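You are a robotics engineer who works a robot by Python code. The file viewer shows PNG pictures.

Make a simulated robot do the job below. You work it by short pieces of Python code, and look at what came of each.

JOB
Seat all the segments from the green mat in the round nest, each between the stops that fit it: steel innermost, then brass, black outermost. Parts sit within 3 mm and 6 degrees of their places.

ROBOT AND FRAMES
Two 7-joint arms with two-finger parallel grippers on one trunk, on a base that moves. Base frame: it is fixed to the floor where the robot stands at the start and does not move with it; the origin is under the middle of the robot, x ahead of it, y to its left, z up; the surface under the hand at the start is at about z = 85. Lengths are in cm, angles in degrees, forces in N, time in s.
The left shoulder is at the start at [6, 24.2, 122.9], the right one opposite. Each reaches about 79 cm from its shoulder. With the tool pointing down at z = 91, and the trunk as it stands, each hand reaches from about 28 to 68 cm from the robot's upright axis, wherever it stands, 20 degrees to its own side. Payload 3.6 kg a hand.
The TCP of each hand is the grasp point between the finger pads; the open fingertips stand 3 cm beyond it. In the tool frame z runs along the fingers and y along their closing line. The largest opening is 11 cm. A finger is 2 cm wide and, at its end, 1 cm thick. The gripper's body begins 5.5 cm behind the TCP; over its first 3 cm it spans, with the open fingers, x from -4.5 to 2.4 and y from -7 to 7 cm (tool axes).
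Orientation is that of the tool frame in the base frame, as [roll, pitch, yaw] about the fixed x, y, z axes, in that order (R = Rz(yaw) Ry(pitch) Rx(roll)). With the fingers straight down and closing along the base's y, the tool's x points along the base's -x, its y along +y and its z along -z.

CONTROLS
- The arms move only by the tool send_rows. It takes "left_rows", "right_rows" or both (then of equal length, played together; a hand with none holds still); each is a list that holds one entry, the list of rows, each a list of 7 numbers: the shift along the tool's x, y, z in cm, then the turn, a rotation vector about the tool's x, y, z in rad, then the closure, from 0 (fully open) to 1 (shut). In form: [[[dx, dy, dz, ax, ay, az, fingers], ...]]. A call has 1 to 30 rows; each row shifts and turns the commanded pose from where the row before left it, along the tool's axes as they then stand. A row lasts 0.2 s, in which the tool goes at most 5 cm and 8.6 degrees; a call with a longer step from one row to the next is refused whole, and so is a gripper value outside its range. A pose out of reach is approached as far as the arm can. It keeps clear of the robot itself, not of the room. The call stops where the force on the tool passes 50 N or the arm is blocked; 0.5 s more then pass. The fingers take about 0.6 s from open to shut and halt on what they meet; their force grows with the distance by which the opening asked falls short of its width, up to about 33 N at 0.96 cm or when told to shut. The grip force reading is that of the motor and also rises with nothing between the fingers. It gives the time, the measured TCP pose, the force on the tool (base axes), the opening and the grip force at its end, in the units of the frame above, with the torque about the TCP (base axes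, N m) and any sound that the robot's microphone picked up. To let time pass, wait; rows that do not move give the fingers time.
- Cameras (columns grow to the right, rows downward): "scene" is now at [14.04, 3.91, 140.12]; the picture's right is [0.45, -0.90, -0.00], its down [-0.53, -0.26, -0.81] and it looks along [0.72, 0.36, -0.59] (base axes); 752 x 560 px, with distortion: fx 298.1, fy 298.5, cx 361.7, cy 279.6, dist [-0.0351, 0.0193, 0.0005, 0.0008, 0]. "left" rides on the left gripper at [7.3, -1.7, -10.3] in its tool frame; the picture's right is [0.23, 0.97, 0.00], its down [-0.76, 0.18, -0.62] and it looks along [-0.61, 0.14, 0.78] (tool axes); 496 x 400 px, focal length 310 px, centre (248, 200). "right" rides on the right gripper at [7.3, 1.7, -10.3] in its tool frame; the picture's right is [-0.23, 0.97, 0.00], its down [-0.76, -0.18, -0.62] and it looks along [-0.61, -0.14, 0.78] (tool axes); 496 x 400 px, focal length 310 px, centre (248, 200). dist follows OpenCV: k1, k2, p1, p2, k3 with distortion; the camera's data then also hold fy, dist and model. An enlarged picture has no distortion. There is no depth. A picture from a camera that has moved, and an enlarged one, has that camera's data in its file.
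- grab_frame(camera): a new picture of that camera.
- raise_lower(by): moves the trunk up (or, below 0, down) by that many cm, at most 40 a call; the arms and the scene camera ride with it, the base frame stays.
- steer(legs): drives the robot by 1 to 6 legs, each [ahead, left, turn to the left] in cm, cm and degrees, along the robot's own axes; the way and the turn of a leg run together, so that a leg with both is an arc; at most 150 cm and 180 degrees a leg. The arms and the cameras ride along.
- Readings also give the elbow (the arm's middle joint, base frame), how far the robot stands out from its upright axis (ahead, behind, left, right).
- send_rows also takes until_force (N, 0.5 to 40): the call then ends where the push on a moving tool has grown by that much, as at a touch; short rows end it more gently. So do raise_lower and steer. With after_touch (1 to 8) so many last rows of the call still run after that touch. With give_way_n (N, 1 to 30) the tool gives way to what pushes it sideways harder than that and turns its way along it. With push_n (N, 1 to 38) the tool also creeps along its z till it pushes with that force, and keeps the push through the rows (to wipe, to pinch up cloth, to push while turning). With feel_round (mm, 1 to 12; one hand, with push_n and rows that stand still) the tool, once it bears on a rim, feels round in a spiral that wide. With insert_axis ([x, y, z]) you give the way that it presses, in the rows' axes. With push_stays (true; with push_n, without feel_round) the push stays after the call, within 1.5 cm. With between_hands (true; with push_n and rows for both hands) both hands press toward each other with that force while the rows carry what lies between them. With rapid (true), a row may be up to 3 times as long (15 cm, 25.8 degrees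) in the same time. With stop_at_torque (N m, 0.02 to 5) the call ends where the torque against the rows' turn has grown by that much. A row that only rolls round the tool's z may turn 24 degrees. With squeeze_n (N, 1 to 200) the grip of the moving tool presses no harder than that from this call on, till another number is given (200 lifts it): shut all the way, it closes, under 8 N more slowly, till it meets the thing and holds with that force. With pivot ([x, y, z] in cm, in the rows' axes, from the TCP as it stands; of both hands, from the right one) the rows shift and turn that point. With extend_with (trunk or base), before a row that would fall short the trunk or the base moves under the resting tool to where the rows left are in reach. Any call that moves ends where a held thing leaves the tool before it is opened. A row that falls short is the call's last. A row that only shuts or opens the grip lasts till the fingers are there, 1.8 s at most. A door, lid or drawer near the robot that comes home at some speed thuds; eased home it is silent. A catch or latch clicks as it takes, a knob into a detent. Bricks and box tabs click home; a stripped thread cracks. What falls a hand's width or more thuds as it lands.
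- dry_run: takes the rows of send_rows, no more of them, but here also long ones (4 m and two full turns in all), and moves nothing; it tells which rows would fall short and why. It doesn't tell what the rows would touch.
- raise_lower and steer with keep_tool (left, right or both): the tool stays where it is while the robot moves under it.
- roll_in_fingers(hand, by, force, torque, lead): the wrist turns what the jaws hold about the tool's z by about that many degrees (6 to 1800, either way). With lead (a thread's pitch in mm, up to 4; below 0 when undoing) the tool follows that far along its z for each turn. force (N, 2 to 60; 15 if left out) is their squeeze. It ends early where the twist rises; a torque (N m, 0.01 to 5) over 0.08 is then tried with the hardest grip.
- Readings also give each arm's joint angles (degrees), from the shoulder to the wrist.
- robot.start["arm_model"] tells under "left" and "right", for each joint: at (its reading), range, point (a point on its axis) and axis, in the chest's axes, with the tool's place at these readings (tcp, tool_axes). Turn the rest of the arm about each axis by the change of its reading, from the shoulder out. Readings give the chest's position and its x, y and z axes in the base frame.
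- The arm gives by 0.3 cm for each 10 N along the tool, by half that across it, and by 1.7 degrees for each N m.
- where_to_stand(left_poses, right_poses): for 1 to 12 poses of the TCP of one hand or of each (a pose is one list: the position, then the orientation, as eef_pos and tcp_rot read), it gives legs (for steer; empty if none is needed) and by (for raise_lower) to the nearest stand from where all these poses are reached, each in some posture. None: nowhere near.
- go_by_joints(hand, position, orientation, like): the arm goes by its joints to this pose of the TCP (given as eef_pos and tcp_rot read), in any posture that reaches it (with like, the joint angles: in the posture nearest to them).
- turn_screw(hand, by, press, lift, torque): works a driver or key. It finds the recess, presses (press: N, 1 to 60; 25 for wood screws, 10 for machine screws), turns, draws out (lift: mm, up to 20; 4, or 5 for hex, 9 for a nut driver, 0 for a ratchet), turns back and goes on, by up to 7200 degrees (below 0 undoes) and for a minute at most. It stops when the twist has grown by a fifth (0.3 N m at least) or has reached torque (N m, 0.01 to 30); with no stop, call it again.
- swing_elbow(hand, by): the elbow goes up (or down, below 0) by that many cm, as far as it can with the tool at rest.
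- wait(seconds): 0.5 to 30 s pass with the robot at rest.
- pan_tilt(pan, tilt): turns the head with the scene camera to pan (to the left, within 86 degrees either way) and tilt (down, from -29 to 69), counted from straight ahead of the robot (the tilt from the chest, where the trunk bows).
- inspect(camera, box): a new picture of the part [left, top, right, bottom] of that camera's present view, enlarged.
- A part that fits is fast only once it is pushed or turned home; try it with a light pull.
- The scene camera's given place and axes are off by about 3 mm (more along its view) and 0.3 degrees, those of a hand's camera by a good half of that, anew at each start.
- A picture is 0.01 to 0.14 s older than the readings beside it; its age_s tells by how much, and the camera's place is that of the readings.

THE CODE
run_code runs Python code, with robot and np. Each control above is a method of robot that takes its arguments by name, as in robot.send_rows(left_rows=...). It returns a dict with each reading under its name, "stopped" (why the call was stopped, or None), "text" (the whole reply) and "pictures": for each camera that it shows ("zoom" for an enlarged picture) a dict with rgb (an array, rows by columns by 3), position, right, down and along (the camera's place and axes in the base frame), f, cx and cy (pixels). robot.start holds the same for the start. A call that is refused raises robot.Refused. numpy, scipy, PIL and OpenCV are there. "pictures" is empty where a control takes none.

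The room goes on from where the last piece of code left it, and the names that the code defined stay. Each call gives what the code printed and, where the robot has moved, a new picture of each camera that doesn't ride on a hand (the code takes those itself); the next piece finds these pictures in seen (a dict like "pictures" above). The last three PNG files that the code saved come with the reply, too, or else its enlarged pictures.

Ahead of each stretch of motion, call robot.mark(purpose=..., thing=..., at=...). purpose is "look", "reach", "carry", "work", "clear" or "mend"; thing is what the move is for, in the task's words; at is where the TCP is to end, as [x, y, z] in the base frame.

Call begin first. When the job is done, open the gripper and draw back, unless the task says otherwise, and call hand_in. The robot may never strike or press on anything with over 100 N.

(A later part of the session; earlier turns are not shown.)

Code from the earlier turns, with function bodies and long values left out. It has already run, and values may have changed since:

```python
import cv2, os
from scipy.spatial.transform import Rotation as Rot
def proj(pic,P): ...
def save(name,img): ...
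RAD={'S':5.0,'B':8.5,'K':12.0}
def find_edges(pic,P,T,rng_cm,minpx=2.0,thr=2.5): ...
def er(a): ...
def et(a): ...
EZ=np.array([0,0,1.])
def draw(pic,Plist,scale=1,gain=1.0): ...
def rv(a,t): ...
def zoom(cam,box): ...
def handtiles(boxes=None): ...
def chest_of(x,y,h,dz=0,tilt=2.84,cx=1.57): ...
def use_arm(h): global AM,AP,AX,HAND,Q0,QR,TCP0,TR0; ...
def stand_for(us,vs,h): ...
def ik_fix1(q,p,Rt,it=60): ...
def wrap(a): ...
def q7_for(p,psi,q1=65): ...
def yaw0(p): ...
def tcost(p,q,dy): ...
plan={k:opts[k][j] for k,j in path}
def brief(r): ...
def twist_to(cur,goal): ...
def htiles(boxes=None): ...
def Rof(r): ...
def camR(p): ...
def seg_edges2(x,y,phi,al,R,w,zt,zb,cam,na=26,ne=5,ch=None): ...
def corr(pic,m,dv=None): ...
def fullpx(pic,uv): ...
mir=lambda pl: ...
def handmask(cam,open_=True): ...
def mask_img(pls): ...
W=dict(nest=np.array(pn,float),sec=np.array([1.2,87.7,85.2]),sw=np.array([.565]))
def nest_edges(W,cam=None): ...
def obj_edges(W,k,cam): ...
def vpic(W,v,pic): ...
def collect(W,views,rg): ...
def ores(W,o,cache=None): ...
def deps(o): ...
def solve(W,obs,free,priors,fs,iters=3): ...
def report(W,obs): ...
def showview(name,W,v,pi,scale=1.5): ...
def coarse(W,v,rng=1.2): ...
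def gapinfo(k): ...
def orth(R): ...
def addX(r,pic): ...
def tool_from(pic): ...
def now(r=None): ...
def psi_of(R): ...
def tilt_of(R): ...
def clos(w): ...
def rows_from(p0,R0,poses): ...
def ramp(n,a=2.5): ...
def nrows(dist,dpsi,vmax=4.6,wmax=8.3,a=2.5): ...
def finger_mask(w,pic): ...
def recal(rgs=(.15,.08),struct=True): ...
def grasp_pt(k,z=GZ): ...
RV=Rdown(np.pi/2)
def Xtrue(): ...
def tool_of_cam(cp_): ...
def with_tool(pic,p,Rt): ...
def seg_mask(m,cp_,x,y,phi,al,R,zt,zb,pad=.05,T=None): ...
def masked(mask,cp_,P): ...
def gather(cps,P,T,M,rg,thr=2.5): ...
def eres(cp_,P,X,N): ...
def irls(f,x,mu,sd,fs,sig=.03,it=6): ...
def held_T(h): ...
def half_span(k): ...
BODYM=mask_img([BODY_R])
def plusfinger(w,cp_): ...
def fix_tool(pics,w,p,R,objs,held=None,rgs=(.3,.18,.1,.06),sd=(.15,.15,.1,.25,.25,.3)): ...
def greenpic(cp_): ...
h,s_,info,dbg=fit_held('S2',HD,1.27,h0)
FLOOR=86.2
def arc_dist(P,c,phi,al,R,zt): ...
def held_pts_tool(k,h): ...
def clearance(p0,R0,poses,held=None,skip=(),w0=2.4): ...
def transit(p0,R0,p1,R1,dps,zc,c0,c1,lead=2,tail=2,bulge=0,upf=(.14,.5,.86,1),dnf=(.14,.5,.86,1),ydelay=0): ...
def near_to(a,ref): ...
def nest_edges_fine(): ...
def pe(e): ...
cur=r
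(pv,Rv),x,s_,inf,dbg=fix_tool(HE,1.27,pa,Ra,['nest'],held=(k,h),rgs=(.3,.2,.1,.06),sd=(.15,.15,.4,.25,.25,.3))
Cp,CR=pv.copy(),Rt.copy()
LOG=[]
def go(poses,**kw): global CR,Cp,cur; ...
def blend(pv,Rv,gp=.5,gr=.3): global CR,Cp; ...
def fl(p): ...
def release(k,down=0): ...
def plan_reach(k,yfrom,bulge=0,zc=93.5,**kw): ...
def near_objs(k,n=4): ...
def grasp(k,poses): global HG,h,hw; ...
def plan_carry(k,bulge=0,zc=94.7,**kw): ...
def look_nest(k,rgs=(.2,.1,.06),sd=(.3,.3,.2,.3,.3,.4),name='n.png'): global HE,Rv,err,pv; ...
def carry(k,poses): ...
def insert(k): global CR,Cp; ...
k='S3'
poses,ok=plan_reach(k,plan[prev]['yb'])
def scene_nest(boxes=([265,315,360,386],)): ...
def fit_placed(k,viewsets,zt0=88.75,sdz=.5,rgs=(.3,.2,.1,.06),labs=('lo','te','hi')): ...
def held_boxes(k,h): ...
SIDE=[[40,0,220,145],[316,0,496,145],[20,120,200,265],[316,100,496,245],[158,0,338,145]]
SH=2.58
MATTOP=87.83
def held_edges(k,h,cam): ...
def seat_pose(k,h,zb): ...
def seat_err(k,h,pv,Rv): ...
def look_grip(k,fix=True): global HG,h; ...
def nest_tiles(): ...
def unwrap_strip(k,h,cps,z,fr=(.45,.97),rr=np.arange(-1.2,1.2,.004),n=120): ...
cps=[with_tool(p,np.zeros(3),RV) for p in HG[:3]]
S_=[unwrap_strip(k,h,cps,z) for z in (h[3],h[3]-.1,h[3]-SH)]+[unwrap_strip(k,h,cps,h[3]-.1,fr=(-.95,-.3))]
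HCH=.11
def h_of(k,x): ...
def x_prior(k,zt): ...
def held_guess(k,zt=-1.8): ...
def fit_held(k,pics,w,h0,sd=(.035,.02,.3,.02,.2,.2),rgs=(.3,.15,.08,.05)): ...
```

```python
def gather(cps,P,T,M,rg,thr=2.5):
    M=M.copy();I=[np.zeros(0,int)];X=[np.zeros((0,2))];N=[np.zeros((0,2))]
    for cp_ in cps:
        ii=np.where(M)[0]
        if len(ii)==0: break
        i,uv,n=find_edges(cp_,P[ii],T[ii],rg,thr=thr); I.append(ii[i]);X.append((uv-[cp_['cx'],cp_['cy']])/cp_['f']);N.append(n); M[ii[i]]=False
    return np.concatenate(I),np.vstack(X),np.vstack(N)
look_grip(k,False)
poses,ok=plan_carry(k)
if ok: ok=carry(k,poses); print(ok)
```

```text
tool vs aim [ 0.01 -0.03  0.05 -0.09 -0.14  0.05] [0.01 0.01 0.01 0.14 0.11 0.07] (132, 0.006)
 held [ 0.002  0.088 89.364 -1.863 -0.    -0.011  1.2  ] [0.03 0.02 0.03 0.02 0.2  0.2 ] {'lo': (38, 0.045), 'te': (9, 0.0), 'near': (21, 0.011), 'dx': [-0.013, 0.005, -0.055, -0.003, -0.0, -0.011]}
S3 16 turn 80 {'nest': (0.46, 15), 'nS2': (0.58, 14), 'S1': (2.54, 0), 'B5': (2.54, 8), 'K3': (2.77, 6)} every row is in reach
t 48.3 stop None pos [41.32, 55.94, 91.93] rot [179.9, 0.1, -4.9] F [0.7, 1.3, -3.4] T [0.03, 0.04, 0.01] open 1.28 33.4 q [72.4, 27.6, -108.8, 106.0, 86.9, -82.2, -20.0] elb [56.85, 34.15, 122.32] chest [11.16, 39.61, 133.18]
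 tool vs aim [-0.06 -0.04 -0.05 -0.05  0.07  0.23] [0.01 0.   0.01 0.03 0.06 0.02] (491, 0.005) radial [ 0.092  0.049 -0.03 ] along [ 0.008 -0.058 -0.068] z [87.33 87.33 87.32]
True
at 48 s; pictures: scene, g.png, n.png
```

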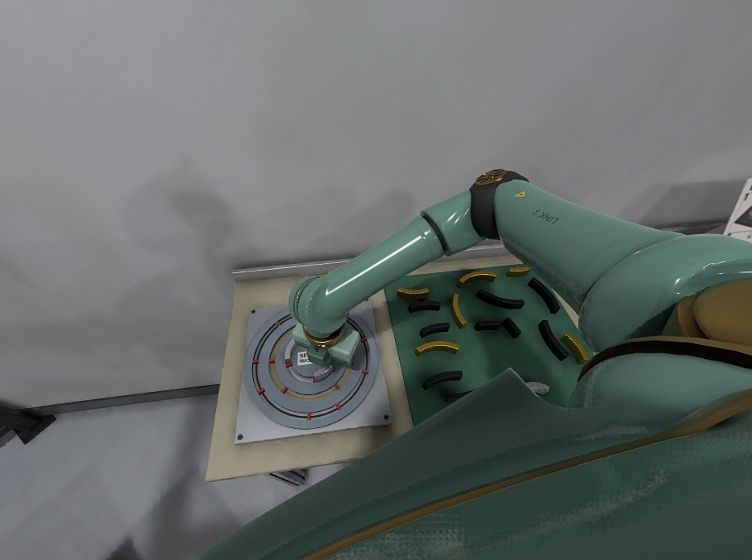

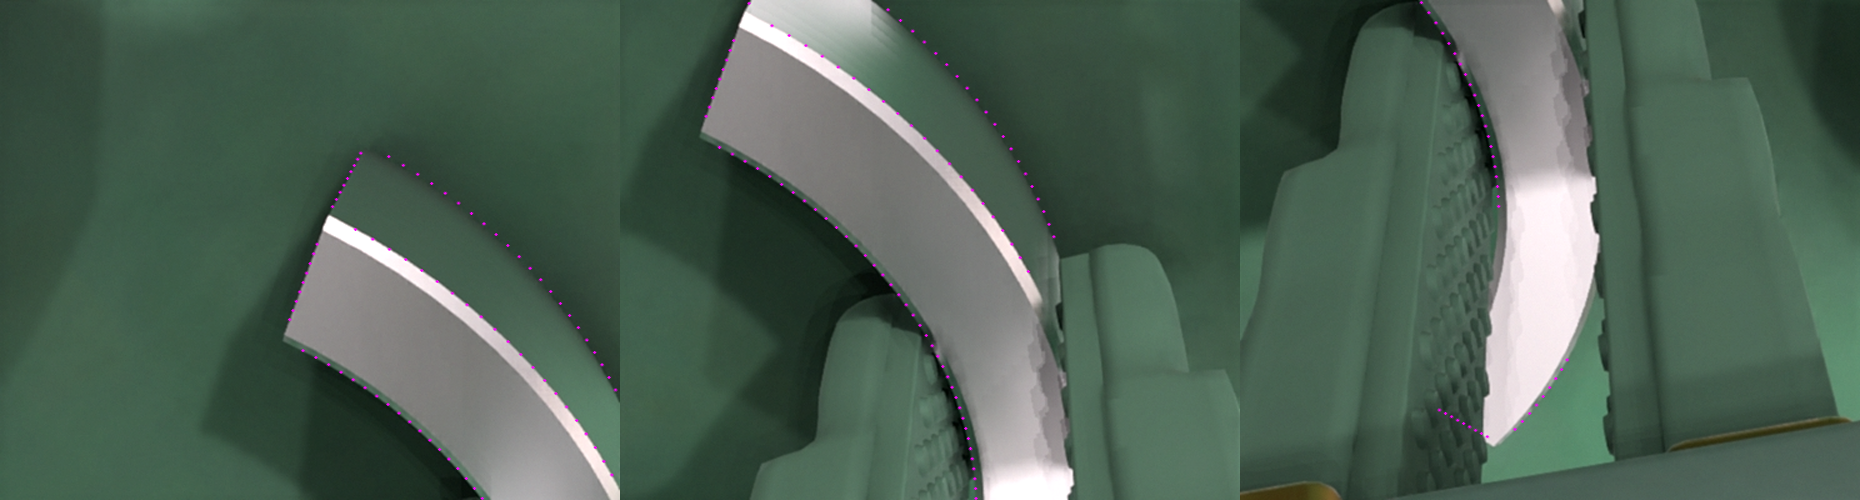

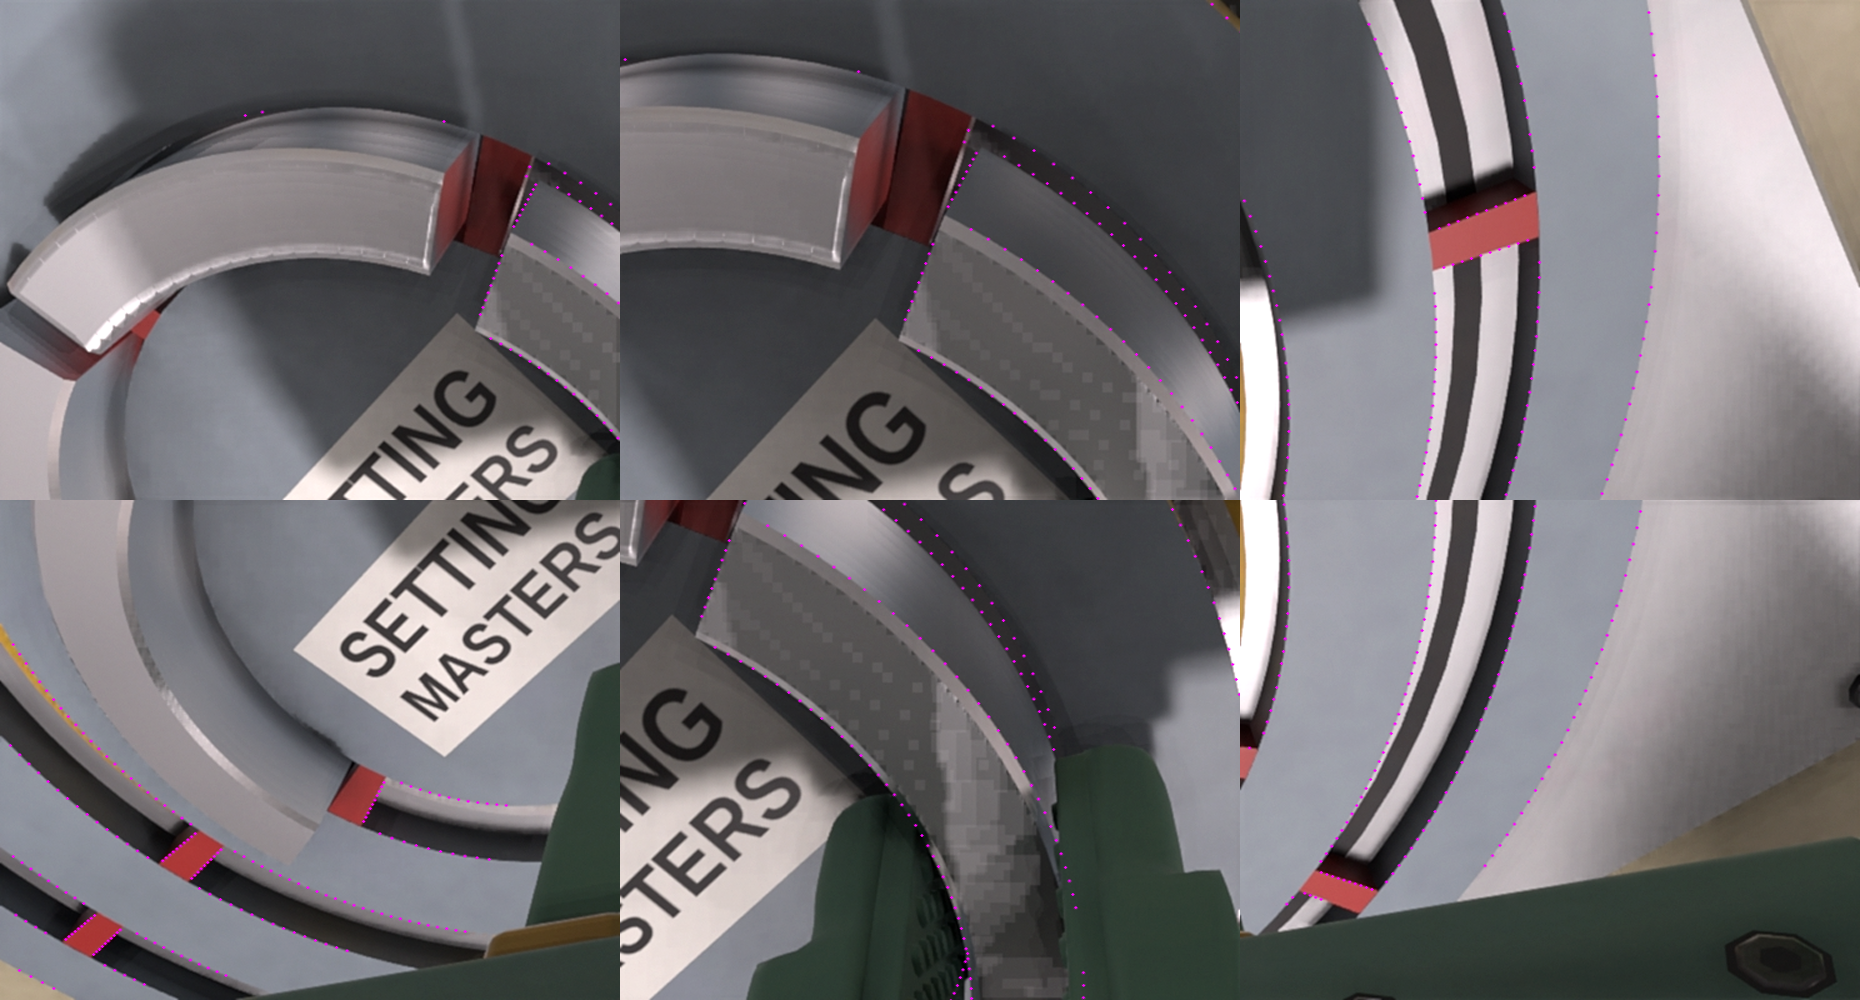

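```python
def insert(k,gain=.75,zend=86.24):
    global Cp,CR
    rad,al_,z=err; ga=gapinfo(k)[0]; pt,Rt=seat_pose(k,h,FLOOR)
    dyaw=wrap(psi_of(Rt)-psi_of(Rv)); dyaw=dyaw if abs(dyaw)>np.radians(.15) else 0.
    d=-(rad[1]*er(ga)+al_[1]*et(ga)); L_=np.linalg.norm(d); d*=max(gain,1-.04/max(L_,1e-3)); dz=z.mean()-zend; R1=rv(EZ,dyaw)@CR
    poses=[(Cp+d-EZ*dz*f,R1,1) for f in (.06,.2,.44,.7,.9,1)]
    r=go(poses,until_force=5)
    x,inf=look_nest(k,rgs=(.3,.2,.1,.06) if not r['stopped'] else (.6,.4,.25,.15,.1,.06),sd=(.2,.2,.5,.3,.3,.4),name='i.png'); LOG.append(('seat',k,x))
    if r['stopped']: Cp[2]=pv[2]
    blend(pv,Rv,.5,.25)
    return err[2].max()<86.42 and inf[1]<.012
ok=insert(k); print(ok)
```

```text
t 49.7 stop stopped in row 4 (right hand): the force on the tool changed by as much as was asked; the commanded pose now lies on the row's line, as far along as the tool got pos [41.39, 55.94, 91.48] rot [179.8, 0.0, -5.5] F [0.0, 0.3, -2.6] T [-0.01, 0.02, 0.03] open 1.28 32.4 q [72.0, 27.5, -108.8, 105.4, 86.6, -82.0, -19.9] elb [56.87, 34.23, 121.94] chest [11.15, 39.61, 133.18]
 tool vs aim [-0.11  0.02  0.49 -1.09  0.17  0.09] [0.01 0.01 0.01 0.04 0.1  0.03] (351, 0.009) radial [ 0.072  0.041 -0.02 ] along [-0.019 -0.072 -0.083] z [86.75 86.79 86.74]
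False
at 50 s; pictures: scene, i.png
```

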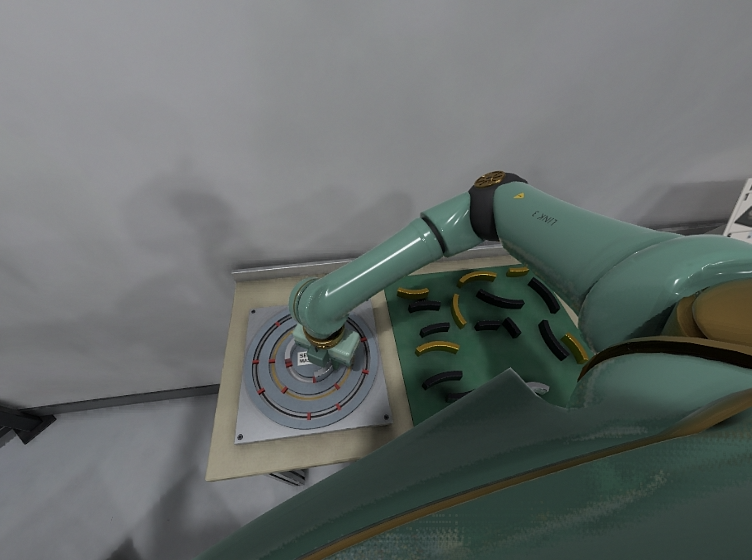

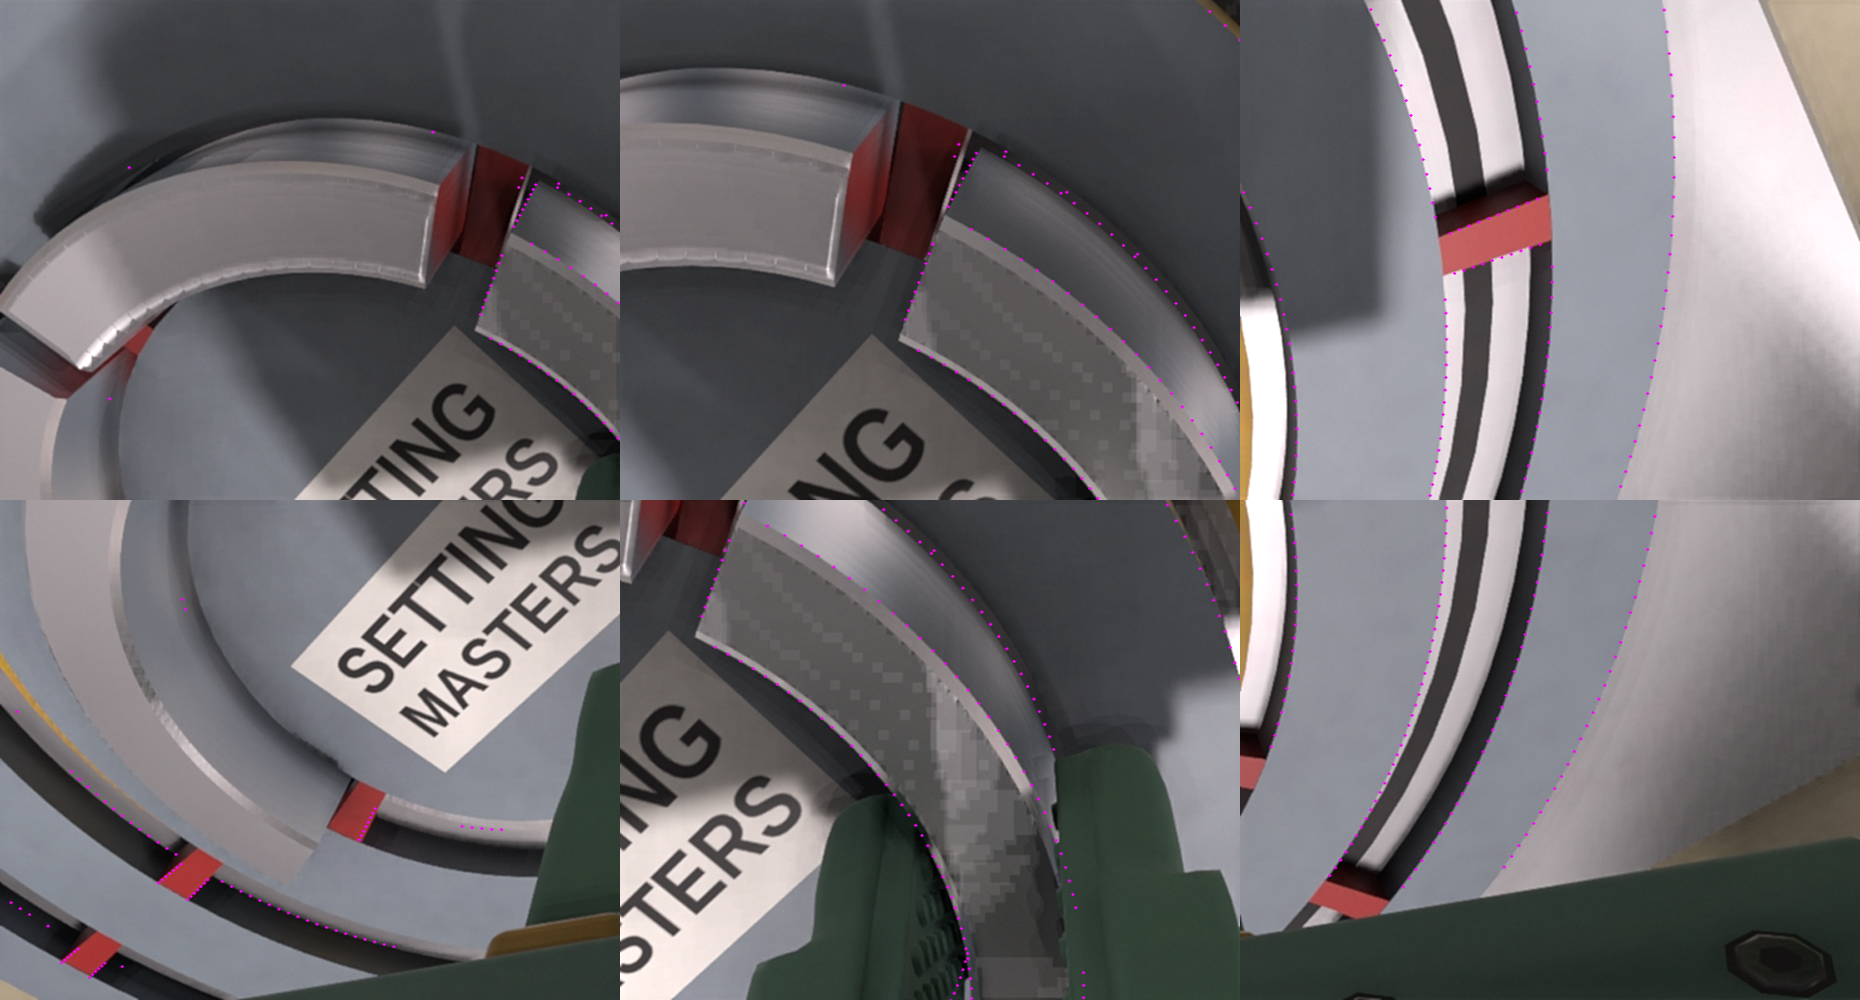

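```python
xbad=LOG.pop()[2]; CR=Rot.from_rotvec(-.25*np.radians(xbad[3:])).as_matrix()@CR; Cp[:2]-=.5*xbad[:2]; Cp[2]=91.5
x,inf=look_nest(k,rgs=(.25,.15,.1,.06),name='i.png')
z1=zoom('scene',[295,335,358,382]); save('s.png',z1['rgb']*1.4)
print(LOG)
```

```text
tool vs aim [-0.08 -0.03 -0.08 -0.11  0.08 -0.06] [0.01 0.   0.01 0.03 0.07 0.02] (461, 0.005) radial [ 0.014  0.011 -0.   ] along [-0.023 -0.034 -0.04 ] z [86.98 86.98 86.97]
[('hover', 'S4', array([-0.08225931,  0.03604511, -0.03237557, -0.19440608,  0.35710757, -0.25795289])), ('grasp', 'S3', array([ 0.01634696, -0.05063178,  0.08905742, -0.10820026, -0.16917891,  0.05631513])), ('hover', 'S3', array([-0.0586371 , -0.0388509 , -0.04937399, -0.04896534,  0.06672331,  0.23006721]))]
at 50 s; pictures: i.png, s.png
```

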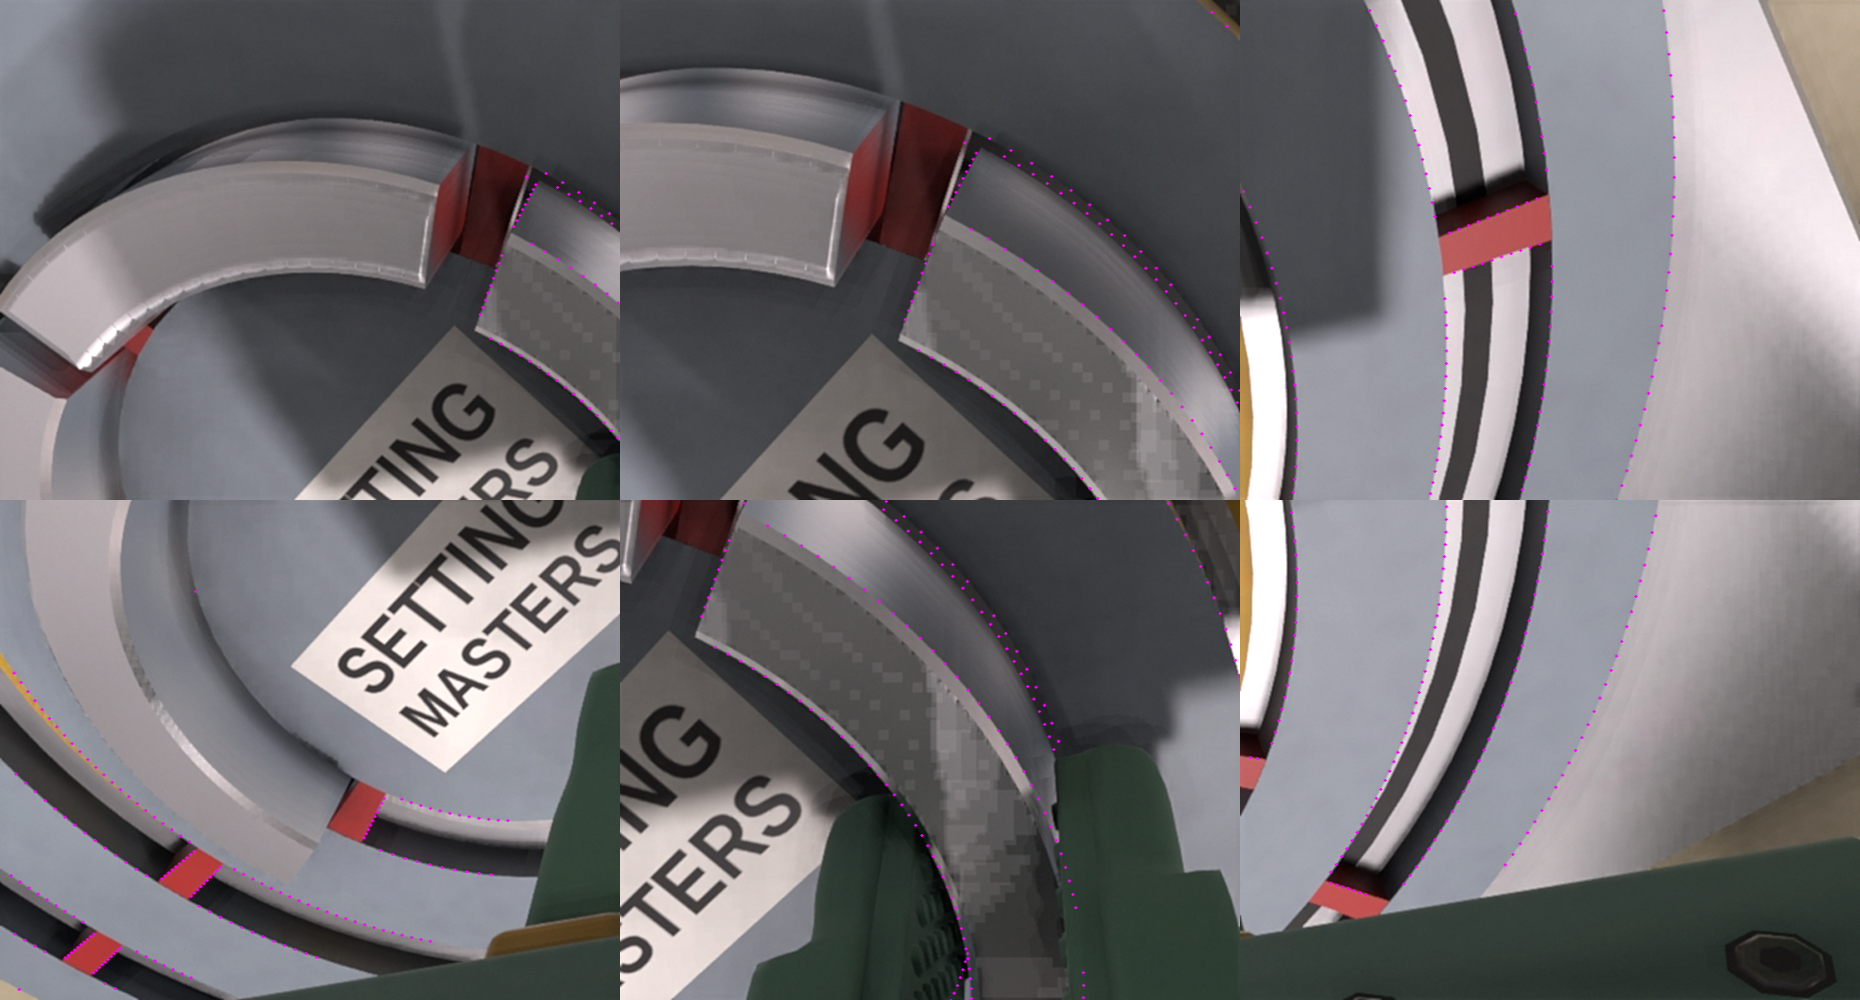

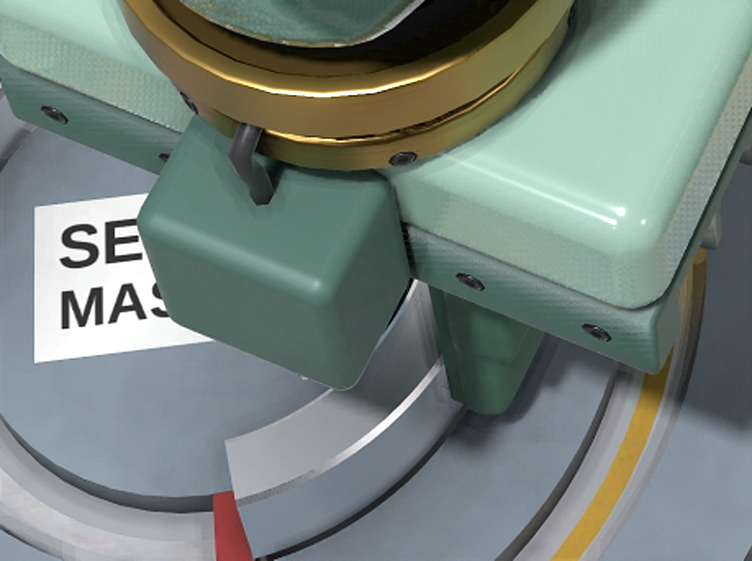

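```python
z1=zoom('scene',[305,370,325,385]); c1=corr(z1,W['m_scene'])
P,T,M,L=held_edges(k,h,(c1['position']-pv)@Rv@RV.T); Ph=pv+(P[M]@RV)@Rv.T
z2=zoom('right',[170,35,230,83]); c2=with_tool(z2,pv,Rv)
P2,T2_,M2,L2=held_edges(k,h,with_tool(z2,np.zeros(3),RV)['position']); Ph2=pv+(P2[M2]@RV)@Rv.T
save('s.png',np.hstack([draw(c1,[Ph,nest_edges_fine()[0]],1.3,1.3),cv2.resize(draw(c2,[Ph2,nest_edges_fine()[0]],2,1.8),(904,729))]))
```

```text
at 50 s; pictures: s.png
```

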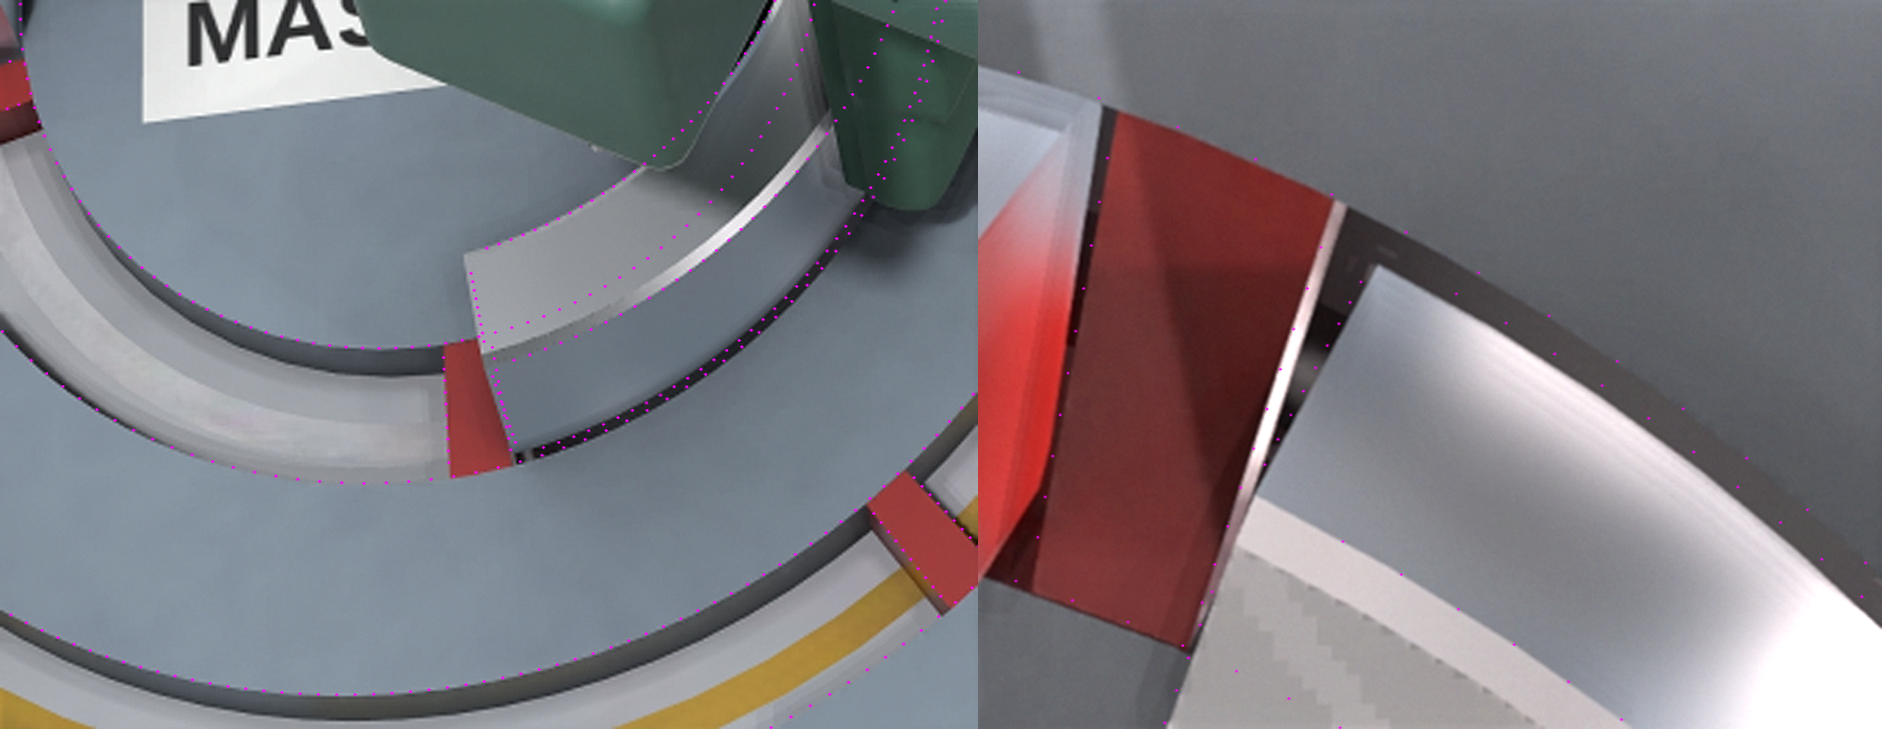

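```python
def half_span(k): return gapinfo(k)[1]-0.075/RAD[k[0]]
# near end was measured: with the longer span the middle lies 0.2 mm farther from it
def refit_held(k):
    global h
    h0=held_guess(k,h[3]); h,s_,info,dbg=fit_held(k,HG[:3],hw,h0); print(' held',h.round(3),info)
refit_held(k); err=seat_err(k,h,pv,Rv); print(pe(err))
Cp[2]=pv[2]; ga=gapinfo(k)[0]
def after_descent(k,r,z_top):
    """locate the tool after a descent, starting the fit at the height that the readings give"""
    global Cp
    pg_=tool_from(robot.grab_frame(camera='right')['pictures']['right'])[0]
    zc=Cp[2]
    if r['stopped']: Cp[2]=(r['right_eef_pos'][2]+pg_[2])/2
    x,inf=look_nest(k,rgs=(.25,.15,.1,.06),sd=(.2,.2,.3,.3,.3,.4),name='i.png'); good=inf[1]<.008 and inf[0]>100
    if good:
        LOG.append(('seat',k,x))
        if r['stopped']: Cp[2]=pv[2]
        blend(pv,Rv,.5,.25)
    return good and err[2].max()<86.42
robot.mark(purpose='carry',thing='steel segment to its gap in the inner ring',at=fl(seat_pose(k,h,FLOOR)[0]))
d=0.085*et(ga); dz=err[2].mean()-86.24
poses=[(Cp+d+.06*EZ,CR,1)]+[(Cp+d-EZ*dz*f,CR,1) for f in (.02,.25,.55,.85,1)]
r=go(poses,until_force=5); ok=after_descent(k,r,0); print(ok)
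```

```text
held [ 0.022  0.088 89.142 -1.865 -0.    -0.012  1.2  ] {'lo': (37, 0.045), 'te': (9, 0.0), 'near': (21, 0.011), 'dx': [-0.013, 0.005, -0.075, -0.003, -0.0, -0.012]}
radial [ 0.014  0.011 -0.   ] along [-0.042 -0.054 -0.06 ] z [86.98 86.98 86.97]
t 51.2 stop None pos [41.42, 55.84, 90.72] rot [179.8, -0.1, -5.5] F [-0.9, -0.1, -0.9] T [-0.03, -0.04, -0.03] open 1.28 32.9 q [71.1, 27.3, -108.9, 104.4, 85.7, -81.3, -20.6] elb [56.46, 34.18, 121.42] chest [11.15, 39.61, 133.18]
 tool vs aim [-0.07 -0.07  0.04 -0.09  0.03 -0.06] [0.01 0.01 0.01 0.03 0.08 0.03] (390, 0.005) radial [-0.036  0.052  0.101] along [ 0.051  0.043 -0.029] z [86.28 86.28 86.28]
True
at 51 s; pictures: scene, i.png
```

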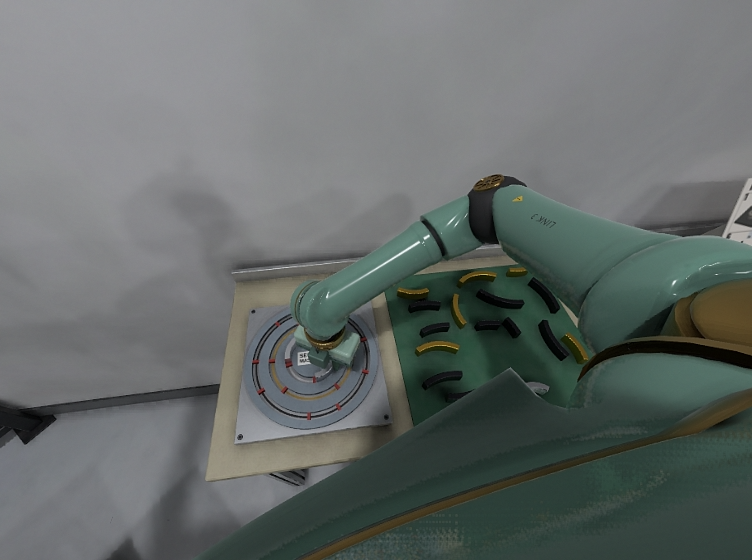

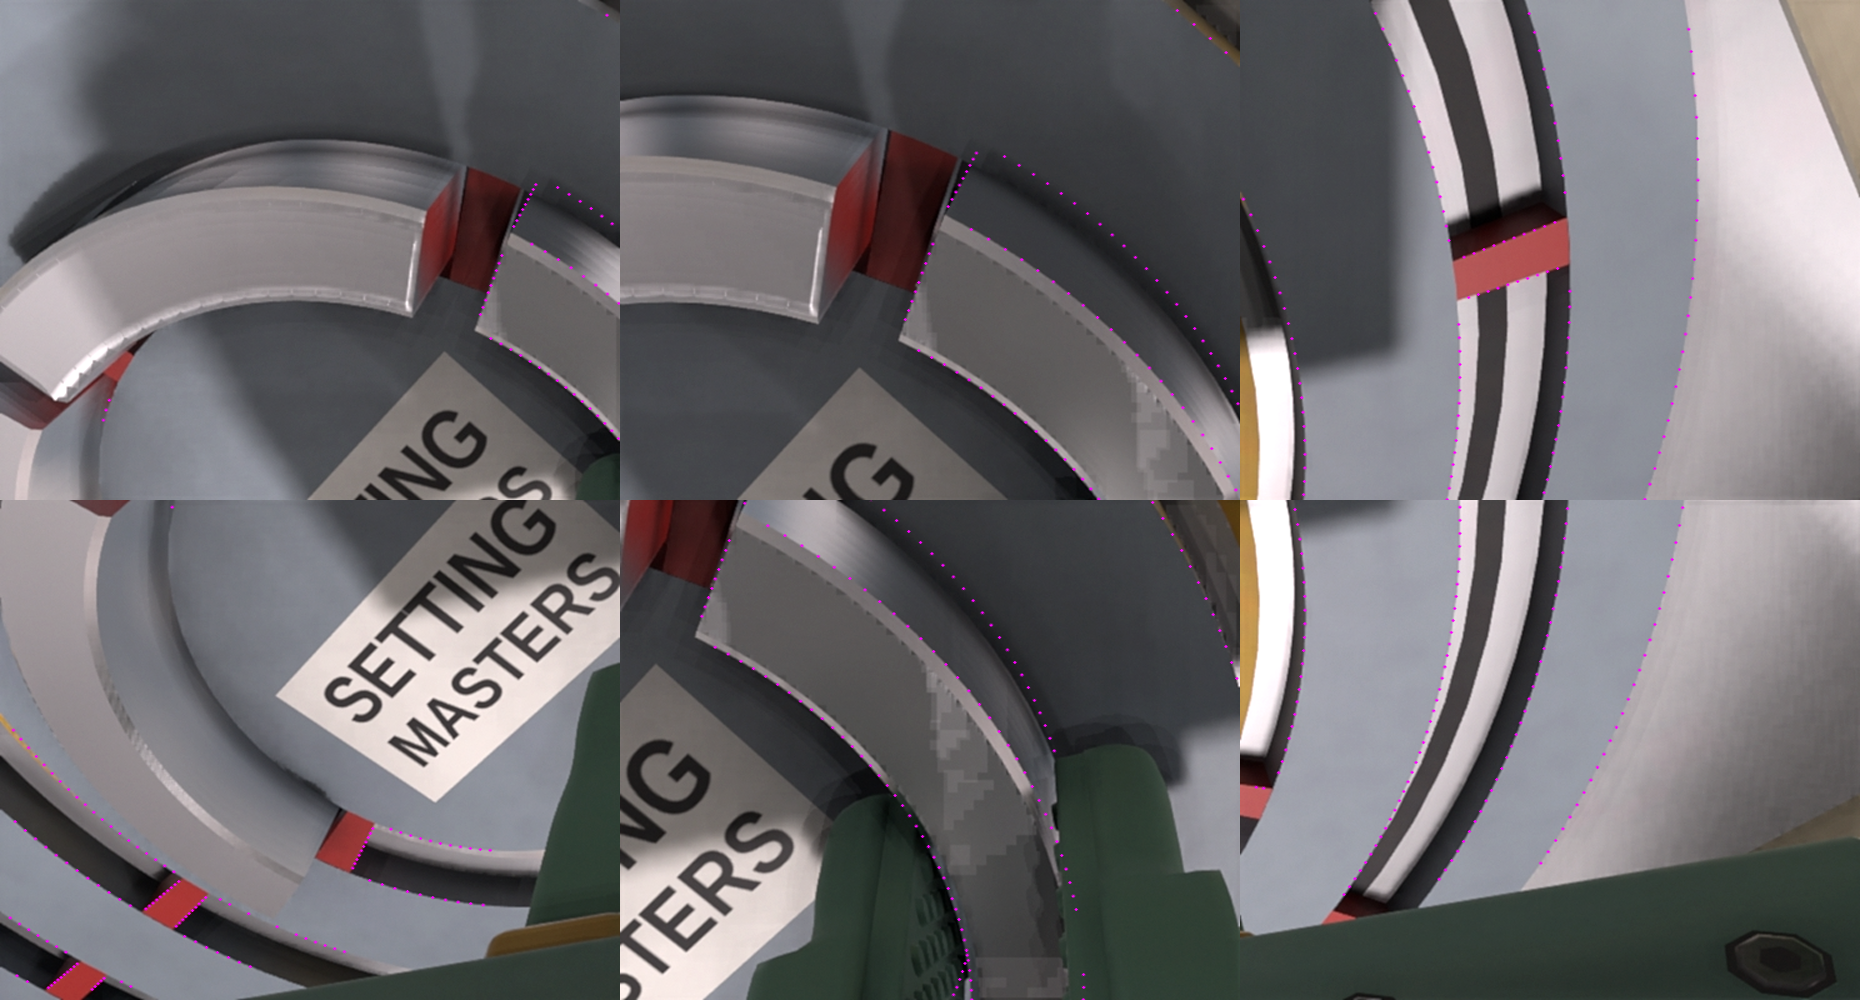

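```python
HOV=87.35
def corr_vec(k,gain):
    rad,al_,z=err; ga=gapinfo(k)[0]; pt,Rt=seat_pose(k,h,FLOOR)
    dyaw=wrap(psi_of(Rt)-psi_of(Rv)); dyaw=dyaw if abs(dyaw)>np.radians(.15) else 0.
    return -(rad[1]*er(ga)+al_[1]*et(ga))*gain,rv(EZ,dyaw)@CR
def margin(): return min(.075-abs(err[1][[0,2]]).max(),.1-abs(err[0]).max())
def insert(k,zend=86.24):
    if margin()<.04:
        d,R1=corr_vec(k,.9); dz=max(err[2].min()-87.14,0)
        go([(Cp+d-EZ*dz*.5,R1,1),(Cp+d-EZ*dz,R1,1)]); x,inf=look_nest(k,name='n.png'); LOG.append(('low',k,x))
        if inf[1]>.008: return False
    d,R1=corr_vec(k,.8 if margin()<.05 else .5); dz=err[2].mean()-zend
    fr=(.04,.25,.55,.85,1) if np.linalg.norm(d)>.025 else (.16,.5,.84,1)
    r=go([(Cp+d-EZ*dz*f,R1,1) for f in fr],until_force=5)
    return after_descent(k,r,0)
def next_grasp(prev,k,**kw):
    release(prev); poses,ok=plan_reach(k,plan[prev]['yb'],**kw)
    if ok: grasp(k,poses)
    return ok
prev=k; k='S1'
if next_grasp(prev,k):
    poses,ok=plan_carry(k,bulge=3)
    if ok: ok=carry(k,poses); print(ok,margin())
```

```text
t 51.8 stop None pos [41.41, 55.74, 90.76] rot [179.8, -0.1, -5.5] F [-0.6, -0.3, -0.2] T [0.01, -0.02, -0.02] open 2.4 0.1 q [71.1, 27.2, -109.0, 104.4, 85.6, -81.3, -20.4] elb [56.46, 34.18, 121.42] chest [11.15, 39.61, 133.18]
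S1 18 turn -65 {'nS3': (0.52, 1), 'S1': (0.53, 15), 'nest': (0.84, 0), 'K3': (2.65, 9), 'K4': (2.65, 9)} every row is in reach
t 56.3 stop None pos [49.3, 15.55, 89.78] rot [179.9, 0.1, -69.9] F [0.0, 0.0, -0.3] T [0.03, 0.01, 0.03] open 1.28 32.7 q [61.1, 98.9, -126.2, 126.5, 49.8, -44.1, -1.2] elb [49.57, -0.38, 132.98] chest [11.15, 39.58, 133.13]
 tool vs aim [ 0.09  0.11  0.07  0.01 -0.08  0.31] [0.06 0.07 0.08 0.18 0.22 0.18] (38, 0.004)
 held [ -0.044  -0.046 269.978  -1.842  -0.001   0.003   1.2  ] [0.03 0.01 0.03 0.02 0.2  0.2 ] {'lo': (46, 0.008), 'te': (9, 0.0), 'near': (7, 0.009), 'dx': [-0.002, 0.002, -0.002, -0.001, -0.001, 0.003]}
S1 25 turn 148 {'nest': (0.43, 24), 'nS4': (0.57, 24), 'nS3': (0.57, 24), 'K3': (2.56, 11), 'B5': (2.56, 12)} every row is in reach
t 62.0 stop None pos [37.04, 61.73, 91.79] rot [180.0, -0.1, 78.0] F [0.3, 0.9, -2.1] T [-0.06, -0.03, 0.0] open 1.28 33.5 q [68.3, 15.6, -103.0, 95.6, 89.4, -88.2, -100.4] elb [53.2, 39.72, 120.0] chest [11.16, 39.61, 133.22]
 tool vs aim [-0.07 -0.14 -0.12  0.04 -0.01  0.22] [0.01 0.01 0.01 0.08 0.04 0.03] (354, 0.004) radial [-0.043  0.041  0.107] along [0.143 0.143 0.093] z [87.23 87.23 87.22]
True -0.06829487567475319
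at 62 s; pictures: scene, g.png, n.png
```

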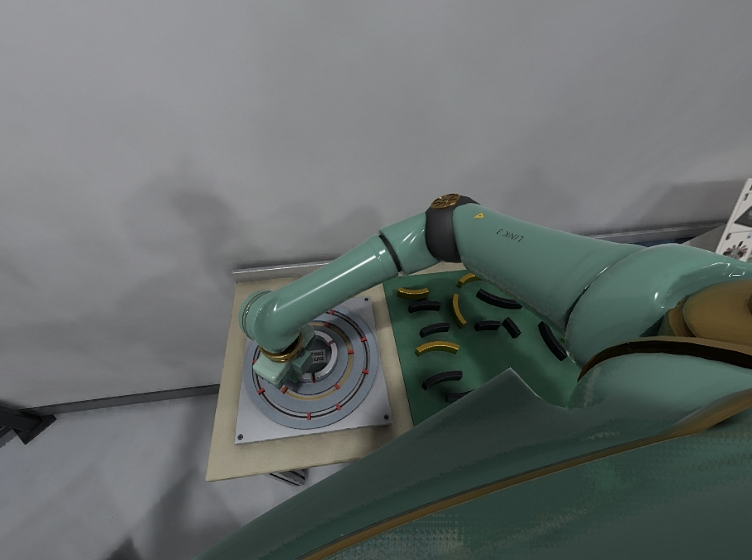

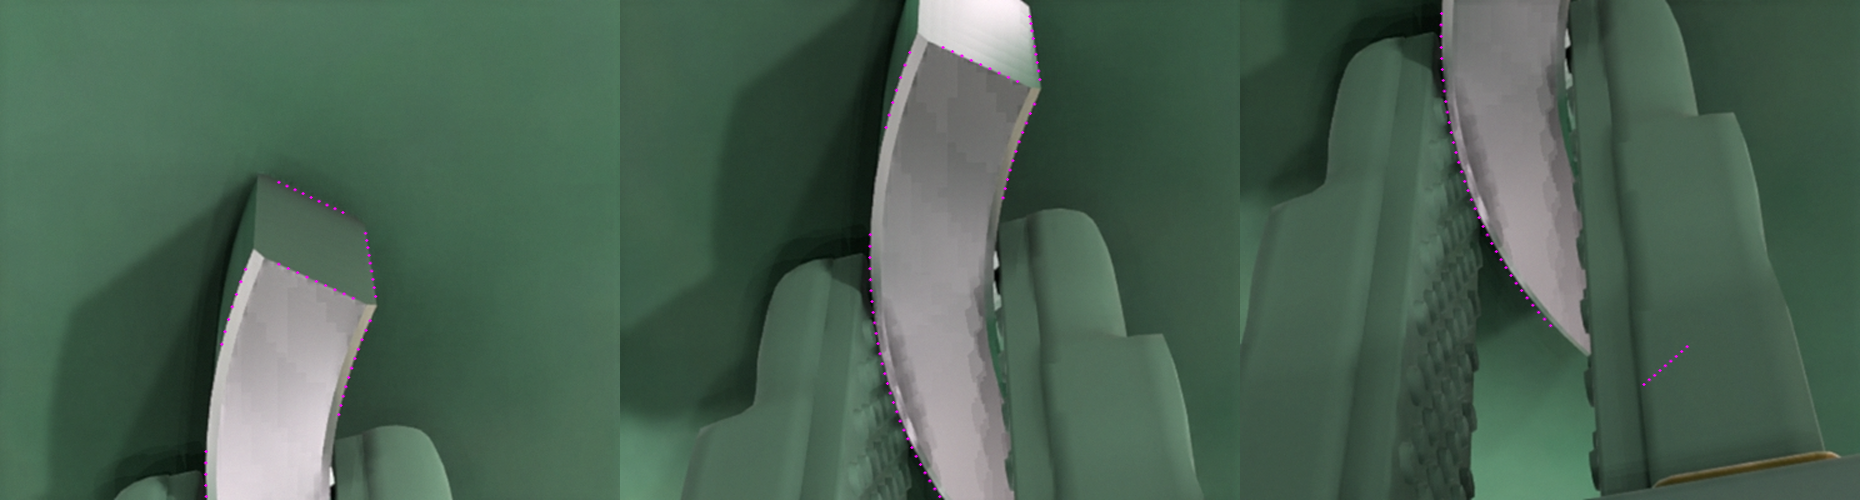

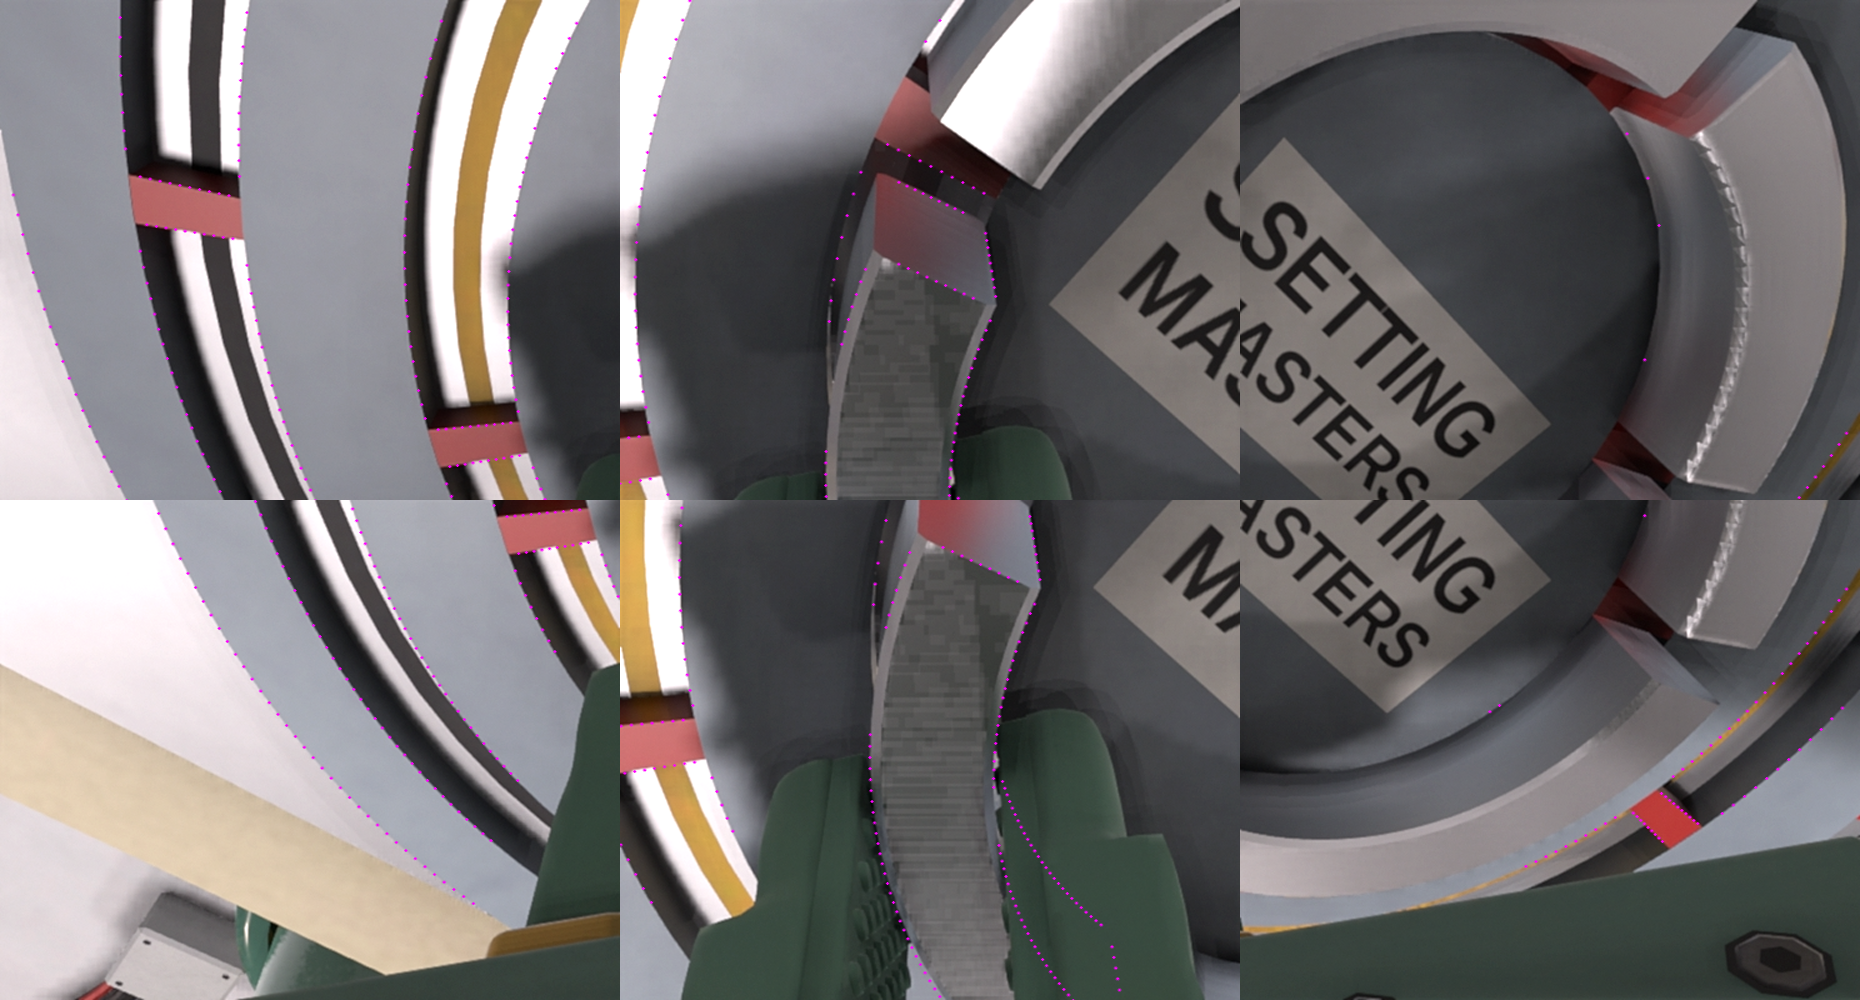

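```python
HOV=87.42
ok=insert(k); print(ok)
```

```text
t 62.6 stop None pos [37.17, 61.77, 91.66] rot [180.0, 0.0, 77.4] F [-0.2, 0.5, -0.8] T [-0.02, -0.02, 0.03] open 1.28 33.6 q [68.2, 15.4, -102.9, 95.0, 89.5, -88.1, -100.4] elb [53.09, 39.43, 119.79] chest [11.15, 39.62, 133.22]
 tool vs aim [-0.06 -0.08 -0.12 -0.04  0.    0.02] [0.01 0.01 0.01 0.08 0.04 0.03] (341, 0.004) radial [ 0.008 -0.    -0.009] along [-0.029 -0.032 -0.029] z [87.15 87.15 87.15]
t 64.0 stop None pos [37.08, 61.93, 90.81] rot [180.0, 0.0, 77.4] F [-0.2, -0.9, -1.9] T [-0.02, 0.0, -0.01] open 1.28 32.9 q [67.3, 15.2, -103.1, 93.9, 88.4, -87.3, -101.1] elb [52.88, 39.61, 119.51] chest [11.15, 39.61, 133.22]
 tool vs aim [-0.02 -0.1  -0.01 -0.05  0.01 -0.09] [0.01 0.01 0.01 0.09 0.05 0.06] (304, 0.003) radial [-0.033 -0.035 -0.022] along [-0.024 -0.001  0.018] z [86.34 86.34 86.34]
True
at 64 s; pictures: scene, n.png, i.png
```

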